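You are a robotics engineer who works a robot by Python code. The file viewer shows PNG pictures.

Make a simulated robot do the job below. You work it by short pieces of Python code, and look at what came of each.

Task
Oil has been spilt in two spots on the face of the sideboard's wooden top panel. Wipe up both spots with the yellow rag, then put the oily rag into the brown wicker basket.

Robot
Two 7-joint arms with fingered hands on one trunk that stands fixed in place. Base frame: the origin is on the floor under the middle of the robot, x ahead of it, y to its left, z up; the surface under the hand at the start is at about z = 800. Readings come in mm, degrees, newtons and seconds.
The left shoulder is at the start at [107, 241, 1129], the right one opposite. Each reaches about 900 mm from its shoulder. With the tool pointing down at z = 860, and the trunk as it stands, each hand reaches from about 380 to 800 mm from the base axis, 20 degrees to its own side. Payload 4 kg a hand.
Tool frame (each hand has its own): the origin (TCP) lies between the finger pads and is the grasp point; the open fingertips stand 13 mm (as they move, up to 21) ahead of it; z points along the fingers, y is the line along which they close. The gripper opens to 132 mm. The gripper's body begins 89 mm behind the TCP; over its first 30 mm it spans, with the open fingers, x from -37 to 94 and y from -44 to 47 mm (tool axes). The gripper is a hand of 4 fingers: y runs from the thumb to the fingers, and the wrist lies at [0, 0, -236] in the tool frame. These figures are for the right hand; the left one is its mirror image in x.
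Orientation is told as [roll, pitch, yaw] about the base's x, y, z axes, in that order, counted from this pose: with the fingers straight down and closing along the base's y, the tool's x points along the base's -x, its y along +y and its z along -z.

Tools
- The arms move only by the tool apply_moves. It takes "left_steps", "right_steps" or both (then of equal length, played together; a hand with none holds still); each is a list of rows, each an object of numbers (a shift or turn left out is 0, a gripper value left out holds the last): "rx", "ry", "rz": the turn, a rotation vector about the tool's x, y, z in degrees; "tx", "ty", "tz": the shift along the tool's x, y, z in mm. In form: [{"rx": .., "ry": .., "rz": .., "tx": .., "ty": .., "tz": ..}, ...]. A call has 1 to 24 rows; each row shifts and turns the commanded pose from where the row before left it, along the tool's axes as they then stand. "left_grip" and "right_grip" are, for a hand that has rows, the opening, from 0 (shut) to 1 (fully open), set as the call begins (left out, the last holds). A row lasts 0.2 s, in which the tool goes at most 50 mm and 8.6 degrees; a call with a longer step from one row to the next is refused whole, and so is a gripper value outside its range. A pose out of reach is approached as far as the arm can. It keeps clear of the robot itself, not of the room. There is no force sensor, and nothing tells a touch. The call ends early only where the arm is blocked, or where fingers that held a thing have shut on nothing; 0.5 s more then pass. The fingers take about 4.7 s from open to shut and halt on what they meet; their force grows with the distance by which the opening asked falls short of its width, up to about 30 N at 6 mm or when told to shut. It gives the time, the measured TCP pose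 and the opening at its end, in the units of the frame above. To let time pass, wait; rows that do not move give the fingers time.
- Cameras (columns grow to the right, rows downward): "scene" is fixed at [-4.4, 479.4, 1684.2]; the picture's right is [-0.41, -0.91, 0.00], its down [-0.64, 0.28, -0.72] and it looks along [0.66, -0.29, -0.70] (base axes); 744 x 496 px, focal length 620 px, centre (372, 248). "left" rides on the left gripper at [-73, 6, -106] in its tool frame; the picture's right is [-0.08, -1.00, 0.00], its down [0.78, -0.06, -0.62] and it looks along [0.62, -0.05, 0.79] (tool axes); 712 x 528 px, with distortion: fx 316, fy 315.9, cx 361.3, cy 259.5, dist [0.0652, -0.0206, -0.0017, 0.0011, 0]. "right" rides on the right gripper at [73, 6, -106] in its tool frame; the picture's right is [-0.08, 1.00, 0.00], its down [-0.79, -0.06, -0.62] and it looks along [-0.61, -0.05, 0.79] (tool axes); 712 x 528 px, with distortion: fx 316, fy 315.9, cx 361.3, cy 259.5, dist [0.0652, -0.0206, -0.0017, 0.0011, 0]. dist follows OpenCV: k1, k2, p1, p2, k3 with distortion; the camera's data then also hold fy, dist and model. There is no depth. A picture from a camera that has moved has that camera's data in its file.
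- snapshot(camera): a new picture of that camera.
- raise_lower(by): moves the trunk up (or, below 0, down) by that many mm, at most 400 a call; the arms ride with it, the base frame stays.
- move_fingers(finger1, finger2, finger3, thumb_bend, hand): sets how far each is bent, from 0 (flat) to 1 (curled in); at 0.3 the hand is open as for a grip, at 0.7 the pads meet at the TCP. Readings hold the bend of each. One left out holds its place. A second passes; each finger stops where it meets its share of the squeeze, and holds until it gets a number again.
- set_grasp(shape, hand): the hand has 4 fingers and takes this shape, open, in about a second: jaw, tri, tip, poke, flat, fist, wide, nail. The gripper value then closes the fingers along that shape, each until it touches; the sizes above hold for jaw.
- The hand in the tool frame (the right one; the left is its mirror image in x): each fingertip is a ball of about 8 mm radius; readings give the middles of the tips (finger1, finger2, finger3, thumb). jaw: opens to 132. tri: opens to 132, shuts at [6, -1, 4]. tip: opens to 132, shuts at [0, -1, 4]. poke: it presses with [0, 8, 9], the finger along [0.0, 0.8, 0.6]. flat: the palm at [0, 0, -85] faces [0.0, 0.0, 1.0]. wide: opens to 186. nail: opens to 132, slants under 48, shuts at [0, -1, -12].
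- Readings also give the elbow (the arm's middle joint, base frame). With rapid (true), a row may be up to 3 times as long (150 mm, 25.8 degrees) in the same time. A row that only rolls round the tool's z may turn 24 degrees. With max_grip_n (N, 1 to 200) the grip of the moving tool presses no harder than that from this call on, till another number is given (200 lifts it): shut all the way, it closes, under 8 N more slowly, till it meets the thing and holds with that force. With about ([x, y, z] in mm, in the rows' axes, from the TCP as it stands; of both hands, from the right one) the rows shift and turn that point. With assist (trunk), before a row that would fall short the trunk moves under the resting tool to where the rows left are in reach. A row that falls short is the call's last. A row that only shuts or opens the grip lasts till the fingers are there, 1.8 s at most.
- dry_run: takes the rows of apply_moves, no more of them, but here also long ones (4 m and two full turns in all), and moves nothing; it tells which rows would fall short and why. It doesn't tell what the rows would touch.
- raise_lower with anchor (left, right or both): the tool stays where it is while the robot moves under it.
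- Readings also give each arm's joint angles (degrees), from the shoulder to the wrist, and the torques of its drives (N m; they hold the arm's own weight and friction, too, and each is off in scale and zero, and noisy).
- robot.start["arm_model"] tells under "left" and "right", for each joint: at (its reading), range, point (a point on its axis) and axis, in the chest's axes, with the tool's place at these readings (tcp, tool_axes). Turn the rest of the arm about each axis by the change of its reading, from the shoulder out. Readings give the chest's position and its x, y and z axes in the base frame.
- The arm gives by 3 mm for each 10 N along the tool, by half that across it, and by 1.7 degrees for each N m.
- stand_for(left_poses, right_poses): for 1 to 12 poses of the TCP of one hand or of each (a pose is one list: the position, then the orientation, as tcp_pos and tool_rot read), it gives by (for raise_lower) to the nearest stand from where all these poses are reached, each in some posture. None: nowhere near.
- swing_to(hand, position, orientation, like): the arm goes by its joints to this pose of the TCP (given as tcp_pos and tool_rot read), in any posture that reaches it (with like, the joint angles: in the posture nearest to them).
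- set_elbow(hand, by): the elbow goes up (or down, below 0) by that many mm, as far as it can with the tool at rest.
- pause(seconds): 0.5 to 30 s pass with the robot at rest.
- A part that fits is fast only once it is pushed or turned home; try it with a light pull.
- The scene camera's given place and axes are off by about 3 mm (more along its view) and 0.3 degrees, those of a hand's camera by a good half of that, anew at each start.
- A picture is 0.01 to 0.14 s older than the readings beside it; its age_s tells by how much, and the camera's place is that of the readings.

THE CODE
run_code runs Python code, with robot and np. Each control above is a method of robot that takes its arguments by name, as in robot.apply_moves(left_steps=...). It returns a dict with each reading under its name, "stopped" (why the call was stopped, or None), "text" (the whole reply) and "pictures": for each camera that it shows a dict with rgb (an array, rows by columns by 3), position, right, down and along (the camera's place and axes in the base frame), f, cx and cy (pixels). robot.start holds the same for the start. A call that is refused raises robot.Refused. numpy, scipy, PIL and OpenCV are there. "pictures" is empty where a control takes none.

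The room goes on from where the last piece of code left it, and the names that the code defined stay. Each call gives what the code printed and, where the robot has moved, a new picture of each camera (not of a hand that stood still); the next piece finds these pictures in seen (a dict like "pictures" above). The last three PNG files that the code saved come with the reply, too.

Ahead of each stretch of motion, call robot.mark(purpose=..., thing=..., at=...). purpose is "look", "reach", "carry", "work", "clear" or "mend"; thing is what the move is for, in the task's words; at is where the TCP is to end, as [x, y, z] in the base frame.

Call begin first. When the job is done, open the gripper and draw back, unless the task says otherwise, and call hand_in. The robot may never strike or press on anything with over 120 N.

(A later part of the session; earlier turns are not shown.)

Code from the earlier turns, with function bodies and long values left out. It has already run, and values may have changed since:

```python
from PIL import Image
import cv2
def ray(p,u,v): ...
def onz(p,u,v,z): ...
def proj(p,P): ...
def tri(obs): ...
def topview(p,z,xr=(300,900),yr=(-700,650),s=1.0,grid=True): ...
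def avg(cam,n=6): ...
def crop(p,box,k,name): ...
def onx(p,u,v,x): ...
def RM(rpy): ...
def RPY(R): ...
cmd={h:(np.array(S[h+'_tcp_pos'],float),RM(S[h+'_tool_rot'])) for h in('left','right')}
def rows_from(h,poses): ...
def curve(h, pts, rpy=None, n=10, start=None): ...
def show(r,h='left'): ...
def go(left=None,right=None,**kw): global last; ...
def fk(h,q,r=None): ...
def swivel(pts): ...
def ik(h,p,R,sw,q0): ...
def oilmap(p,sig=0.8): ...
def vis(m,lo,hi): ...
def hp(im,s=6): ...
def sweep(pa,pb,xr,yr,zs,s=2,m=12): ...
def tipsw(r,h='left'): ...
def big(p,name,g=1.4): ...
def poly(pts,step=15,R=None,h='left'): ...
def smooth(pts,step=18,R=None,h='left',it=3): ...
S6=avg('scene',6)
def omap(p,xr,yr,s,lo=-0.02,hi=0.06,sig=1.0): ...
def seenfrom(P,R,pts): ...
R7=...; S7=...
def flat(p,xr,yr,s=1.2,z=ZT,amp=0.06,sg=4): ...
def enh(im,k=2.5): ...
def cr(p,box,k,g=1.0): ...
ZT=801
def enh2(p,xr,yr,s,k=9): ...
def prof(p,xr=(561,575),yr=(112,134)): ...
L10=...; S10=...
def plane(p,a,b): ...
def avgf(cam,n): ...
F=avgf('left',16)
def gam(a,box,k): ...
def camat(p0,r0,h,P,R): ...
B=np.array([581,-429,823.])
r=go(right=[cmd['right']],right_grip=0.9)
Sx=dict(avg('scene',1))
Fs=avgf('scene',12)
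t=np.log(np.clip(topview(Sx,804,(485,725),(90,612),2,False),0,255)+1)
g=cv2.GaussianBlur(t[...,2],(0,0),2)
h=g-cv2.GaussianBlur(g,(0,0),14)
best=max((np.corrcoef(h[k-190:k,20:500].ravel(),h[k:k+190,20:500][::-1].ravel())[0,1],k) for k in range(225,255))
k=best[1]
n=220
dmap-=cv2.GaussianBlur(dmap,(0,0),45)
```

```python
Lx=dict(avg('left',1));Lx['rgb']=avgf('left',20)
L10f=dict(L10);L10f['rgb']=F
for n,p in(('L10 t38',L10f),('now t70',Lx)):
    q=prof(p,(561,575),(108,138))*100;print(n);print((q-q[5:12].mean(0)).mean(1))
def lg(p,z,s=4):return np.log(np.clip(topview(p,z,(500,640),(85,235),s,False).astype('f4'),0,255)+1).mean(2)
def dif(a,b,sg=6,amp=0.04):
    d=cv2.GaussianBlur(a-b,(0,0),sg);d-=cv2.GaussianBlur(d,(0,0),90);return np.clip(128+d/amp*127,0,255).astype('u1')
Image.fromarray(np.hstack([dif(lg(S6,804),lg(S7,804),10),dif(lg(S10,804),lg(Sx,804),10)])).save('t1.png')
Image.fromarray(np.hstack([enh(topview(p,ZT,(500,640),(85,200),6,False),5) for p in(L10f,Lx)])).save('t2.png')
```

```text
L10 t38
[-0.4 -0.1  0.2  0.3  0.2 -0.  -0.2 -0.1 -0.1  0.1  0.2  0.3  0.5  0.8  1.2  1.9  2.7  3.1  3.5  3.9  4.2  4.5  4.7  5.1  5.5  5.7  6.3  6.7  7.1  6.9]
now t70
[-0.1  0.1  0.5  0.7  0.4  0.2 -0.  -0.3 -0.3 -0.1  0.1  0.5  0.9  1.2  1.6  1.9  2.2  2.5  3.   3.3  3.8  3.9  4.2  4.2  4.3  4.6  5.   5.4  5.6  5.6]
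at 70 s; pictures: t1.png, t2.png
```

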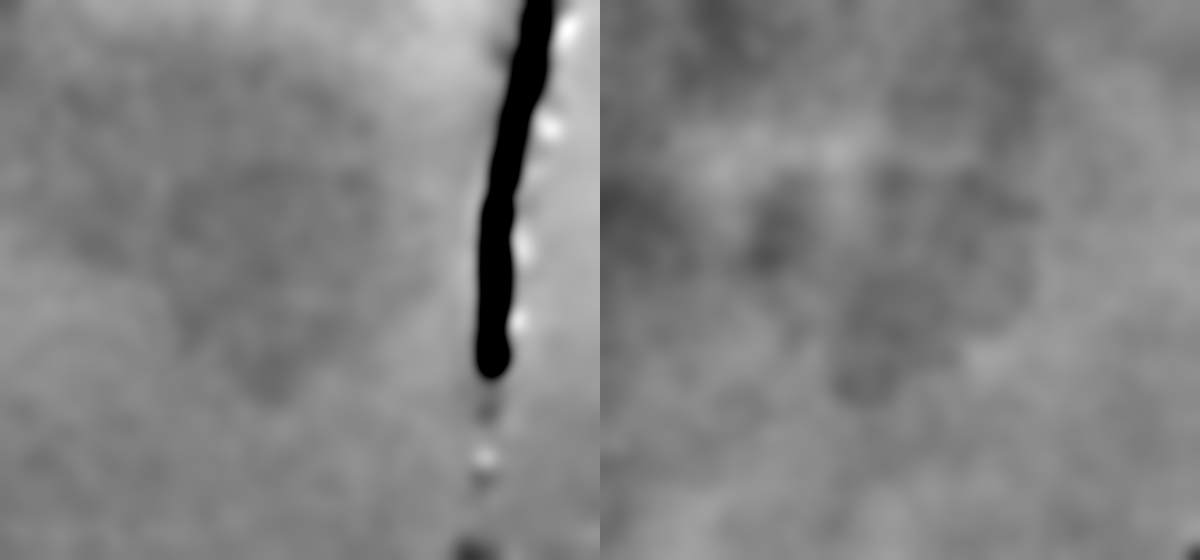

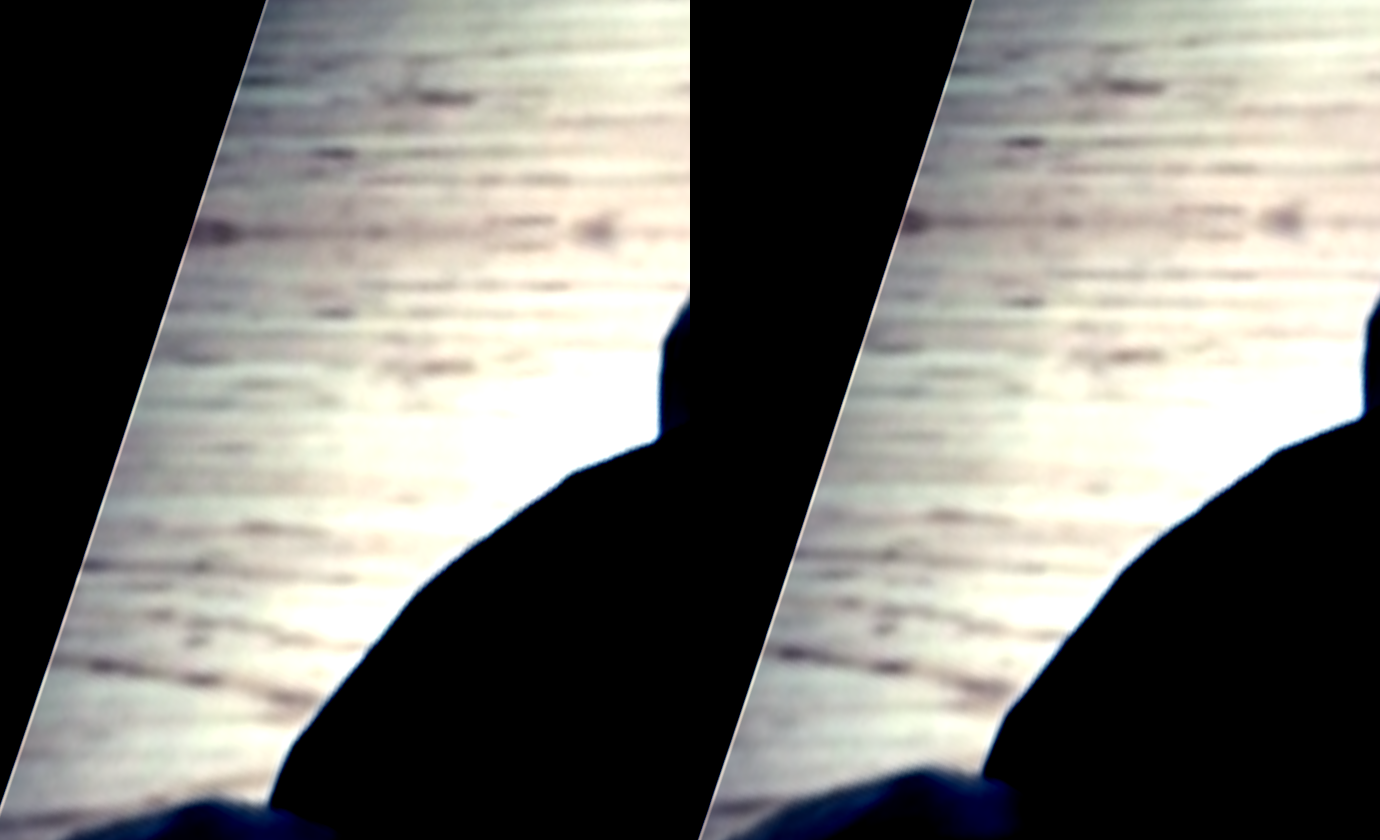

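```python
D=np.array([733,-135,868.])
pl=curve('left',[[730,-132,960],D],[-18,-28,-5],n=9)
zr=cmd['right'][1][:,2];pb=cmd['right'][0]
pr=[(pb-zr*s,cmd['right'][1]) for s in(10,30,56,84)]
pr+=[(np.array(p,float),cmd['right'][1]) for p in([574,-409,931],[560,-404,951],[541,-400,963],[525,-398,968],[517,-397,970])]
d=robot.dry_run(left_steps=rows_from('left',pl),right_steps=rows_from('right',pr));print(d['text'])
if 'fall short' not in d['text']:
    robot.mark(purpose='carry',thing='oily yellow rag',at=[float(x) for x in D])
    r=go(left=pl,right=pr)
```

```text
every row is in reach
left fingertips at the last pose, as now bent (base frame): [[749.0, -150.0, 885.0], [742.0, -121.0, 853.0], [708.0, -146.0, 864.0], [734.0, -128.0, 867.0]]
right fingertips at the last pose, as now bent (base frame): [[453.0, -429.0, 969.0], [451.0, -406.0, 965.0], [447.0, -384.0, 961.0], [586.0, -387.0, 966.0]]
t 71.7 stopped None cmd [ 733. -135.  868.] [-18. -28.  -5.]
  tcp_pos [732.8, -133.0, 868.8]
  tool_rot [-18.1, -28.1, -4.9]
  opening 0.0
  bend [0.8, 0.61, 0.8, 0.92]
  fingertips [[-22.5, -14.7, -2.8], [-0.3, 18.8, 11.7], [23.4, -14.7, -2.6], [0.2, 7.4, -0.9]]
  joint angles [119.9, -12.2, 40.5, 58.3, -52.3, -27.6, 137.6]
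  joint torques [22.32, 2.7, 3.67, -5.43, -0.13, 0.67, 0.06]
  elbow [426.6, 150.9, 1206.4]
  chest [86.5, -0.9, 1134.5]
t 71.7 stopped None cmd [ 517. -397.  970.] [ 0. 10. 98.]
  tcp_pos [518.3, -396.0, 970.2]
  tool_rot [-0.1, 9.9, 97.9]
  opening 117.6
  bend [0.34, 0.34, 0.34, 0.34]
  fingertips [[22.8, 68.0, 5.2], [0.8, 67.6, 4.7], [-23.2, 68.3, 4.4], [0.3, -68.8, 3.4]]
  joint angles [139.4, 64.7, 57.3, 110.6, 95.9, 91.4, 33.3]
  joint torques [11.42, -7.77, 7.1, -0.76, 0.05, 0.2, 0.07]
  elbow [253.1, -538.8, 1216.4]
  chest [86.5, -0.9, 1134.5]
at 72 s; pictures: scene, right, left
```

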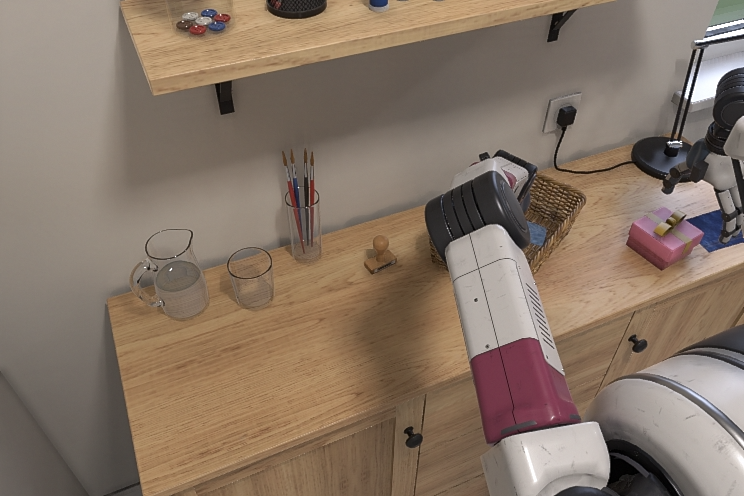

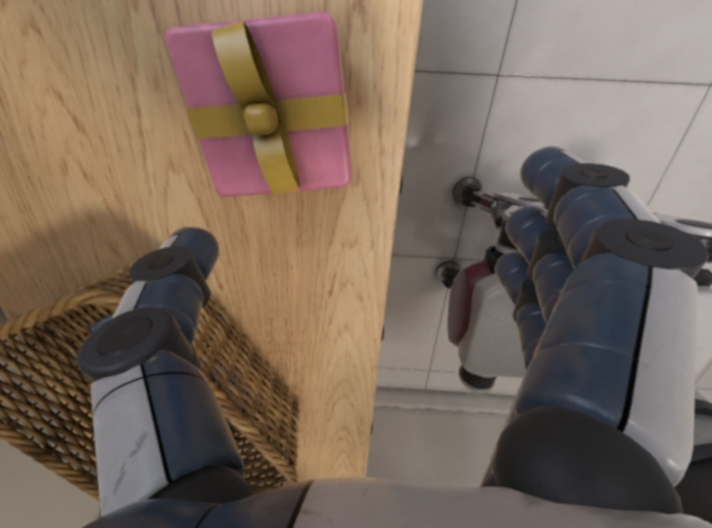

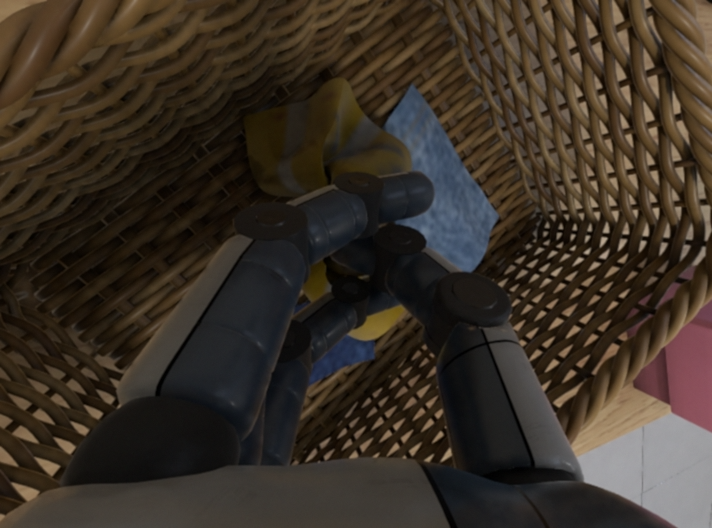

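```python
robot.mark(purpose='clear',thing='oily yellow rag',at=[float(x) for x in D])
r=go(left=[cmd['left']],left_grip=0.45)
```

```text
t 73.2 stopped None cmd [ 733. -135.  868.] [-18. -28.  -5.]
  tcp_pos [732.7, -133.1, 869.1]
  tool_rot [-18.1, -28.2, -4.9]
  opening 58.8
  bend [0.52, 0.52, 0.52, 0.52]
  fingertips [[-23.3, 37.5, 6.1], [-0.3, 39.1, 4.5], [23.2, 37.1, 6.2], [0.2, -39.2, 3.0]]
  joint angles [119.9, -12.2, 40.5, 58.4, -52.4, -27.6, 137.6]
  joint torques [21.73, 2.84, 4.54, -5.27, -0.19, 0.51, -0.04]
  elbow [432.1, 148.4, 1206.4]
  chest [86.4, -0.9, 1134.5]
at 73 s; pictures: scene, left
```

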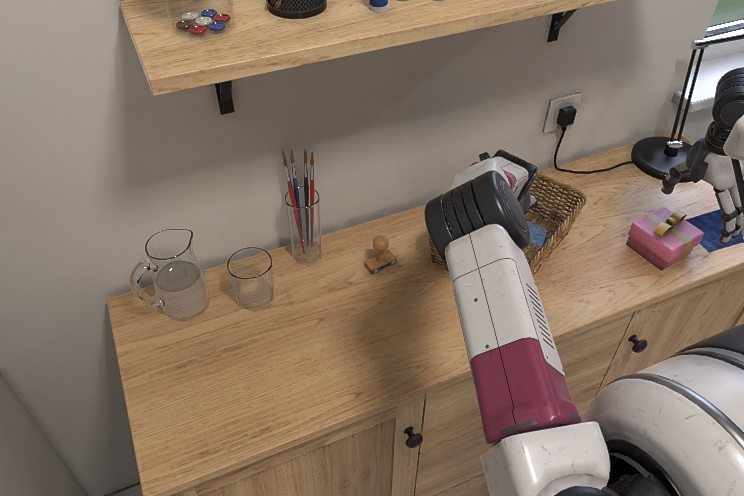

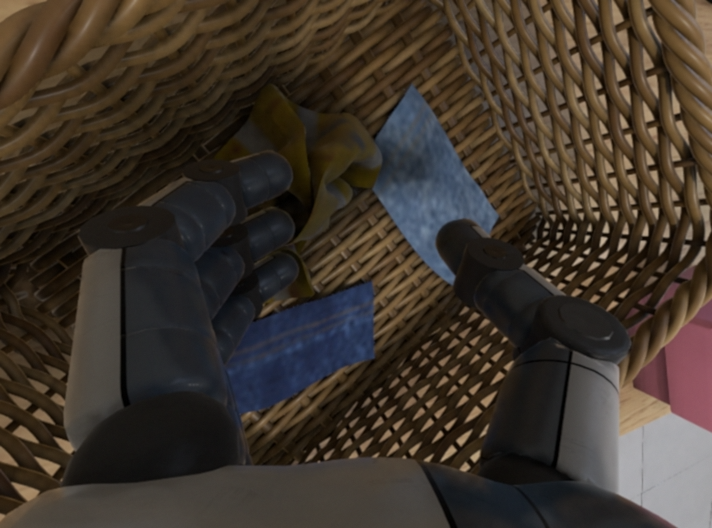

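```python
E=[660,-40,1030]
pl=curve('left',[[715,-120,990],E],[-18,-28,-5],n=7)
d=robot.dry_run(left_steps=rows_from('left',pl));print(d['text'])
if 'fall short' not in d['text']:
    robot.mark(purpose='clear',thing='brown wicker basket',at=E)
    r=go(left=pl,left_grip=0.75)
    Lf=avg('left',4);Sf=avg('scene',5);big(Lf,'c1.png',1.6)
    Image.fromarray(np.vstack([topview(p,804,(460,930),(-790,640),1.1) for p in(S7,Sf)])).save('t1.png')
```

```text
every row is in reach
left fingertips at the last pose, as now bent (base frame): [[691.0, -9.0, 1025.0], [671.0, -6.0, 1015.0], [651.0, -6.0, 1004.0], [653.0, -78.0, 1038.0]]
t 75.8 stopped None cmd [ 660.  -40. 1030.] [-18. -28.  -5.]
  tcp_pos [660.0, -38.2, 1028.1]
  tool_rot [-18.1, -28.2, -4.8]
  opening 96.3
  bend [0.4, 0.4, 0.4, 0.41]
  fingertips [[-22.8, 57.6, 6.5], [-0.5, 57.4, 4.9], [22.8, 56.9, 5.8], [0.0, -59.3, 4.9]]
  joint angles [148.0, 6.4, 43.6, 91.6, -51.4, -29.7, 141.7]
  joint torques [19.18, 3.44, 4.67, -5.23, -0.13, 0.52, -0.05]
  elbow [365.5, 258.6, 1358.5]
  chest [88.0, 0.2, 1132.5]
at 76 s; pictures: scene, left, c1.png, t1.png
```

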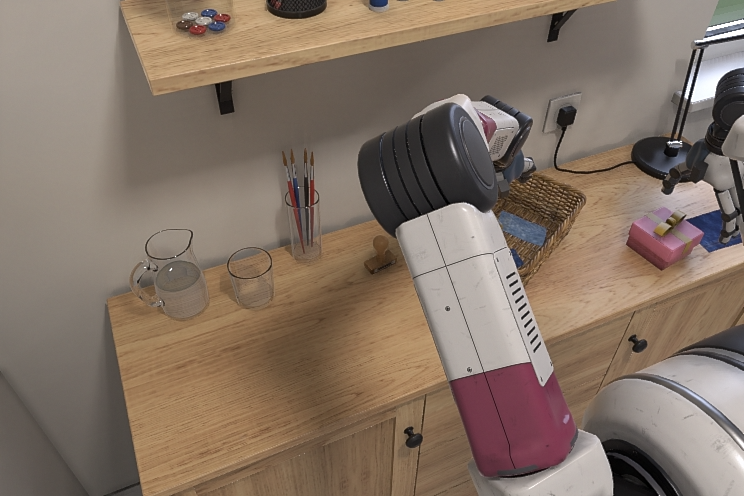

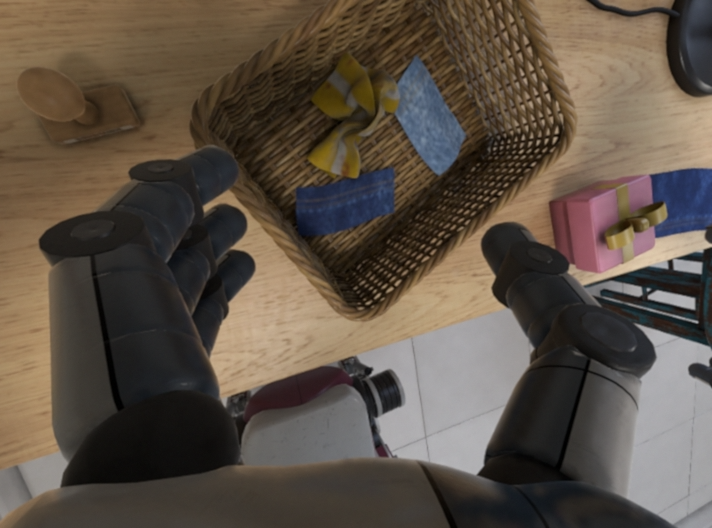

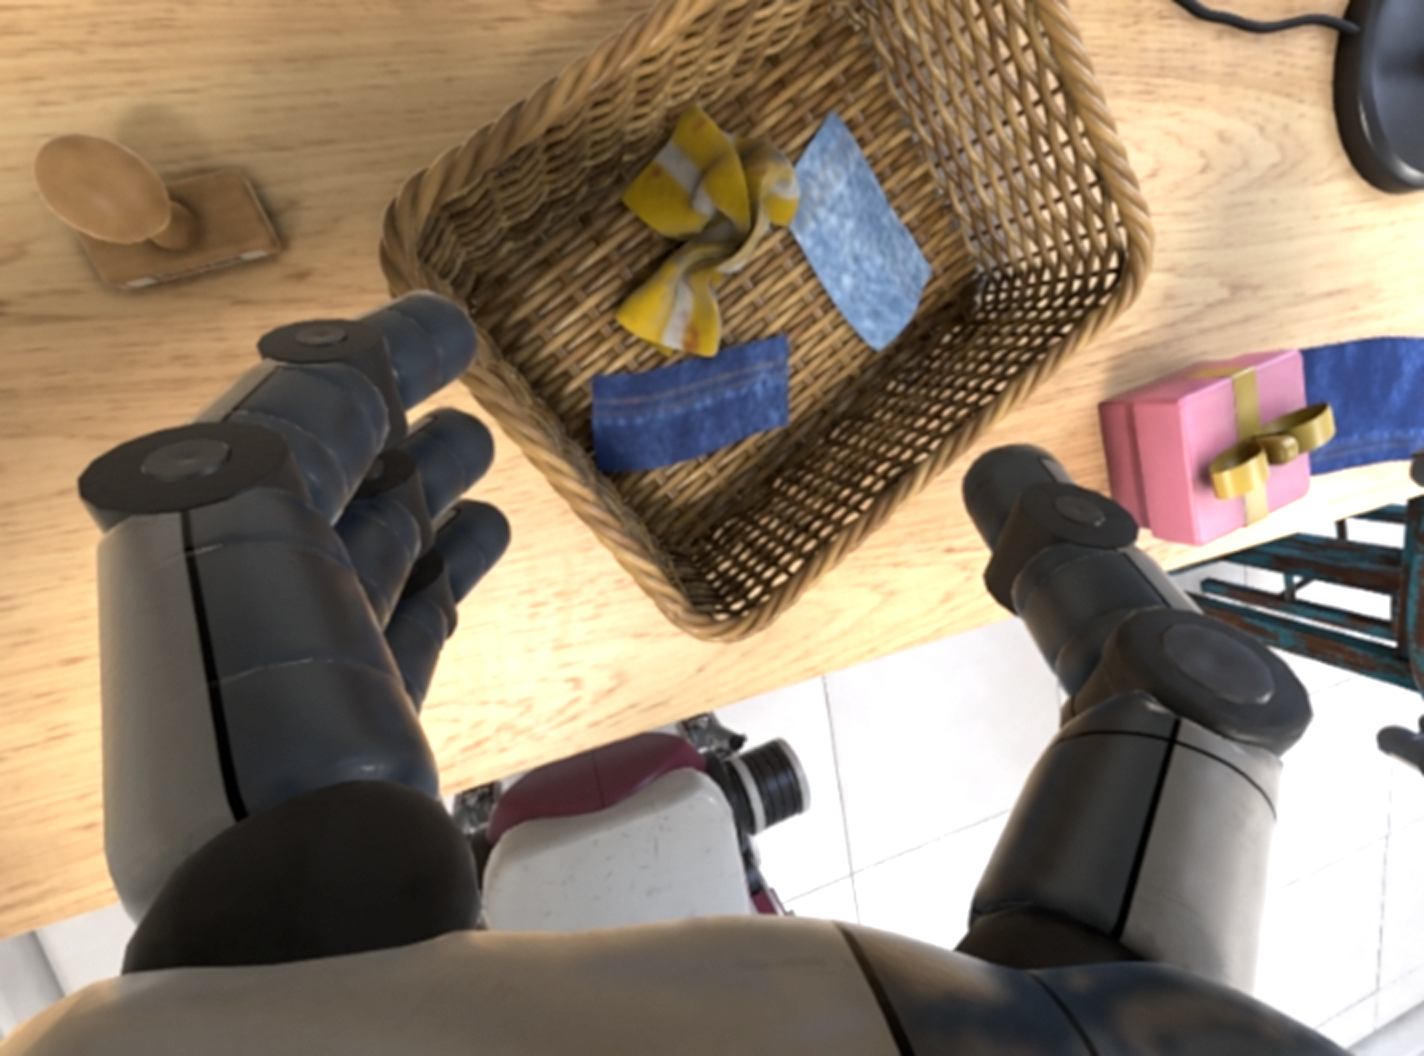

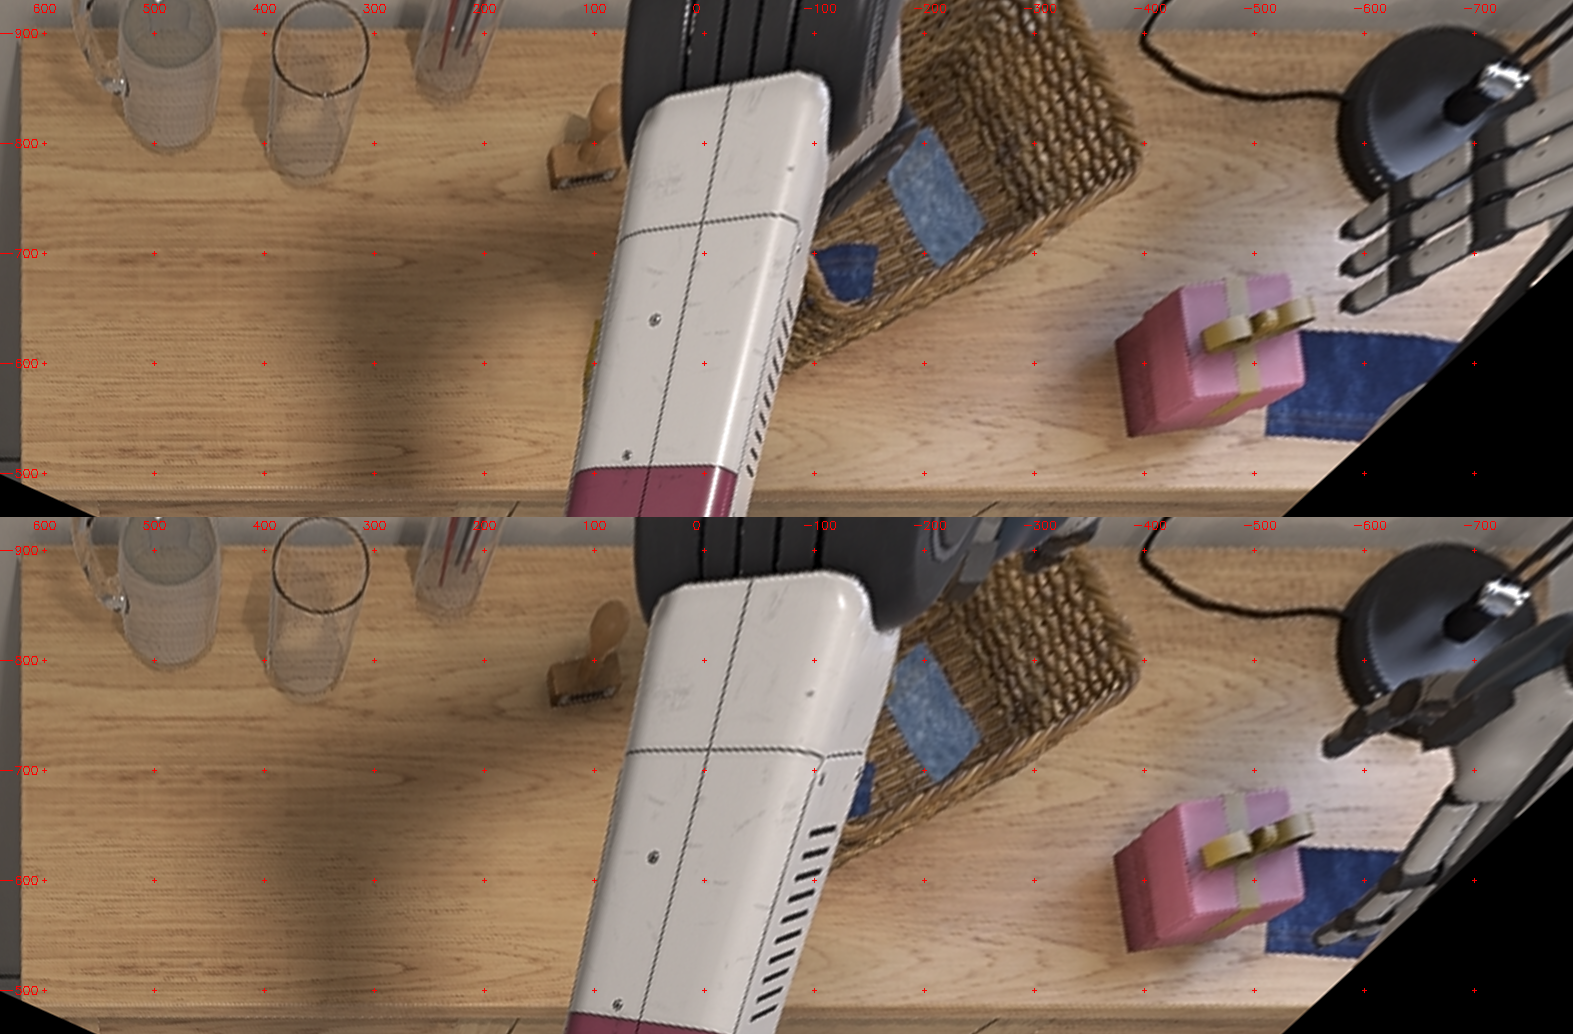

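Request:
hand_in()

```text
Handed in.
```

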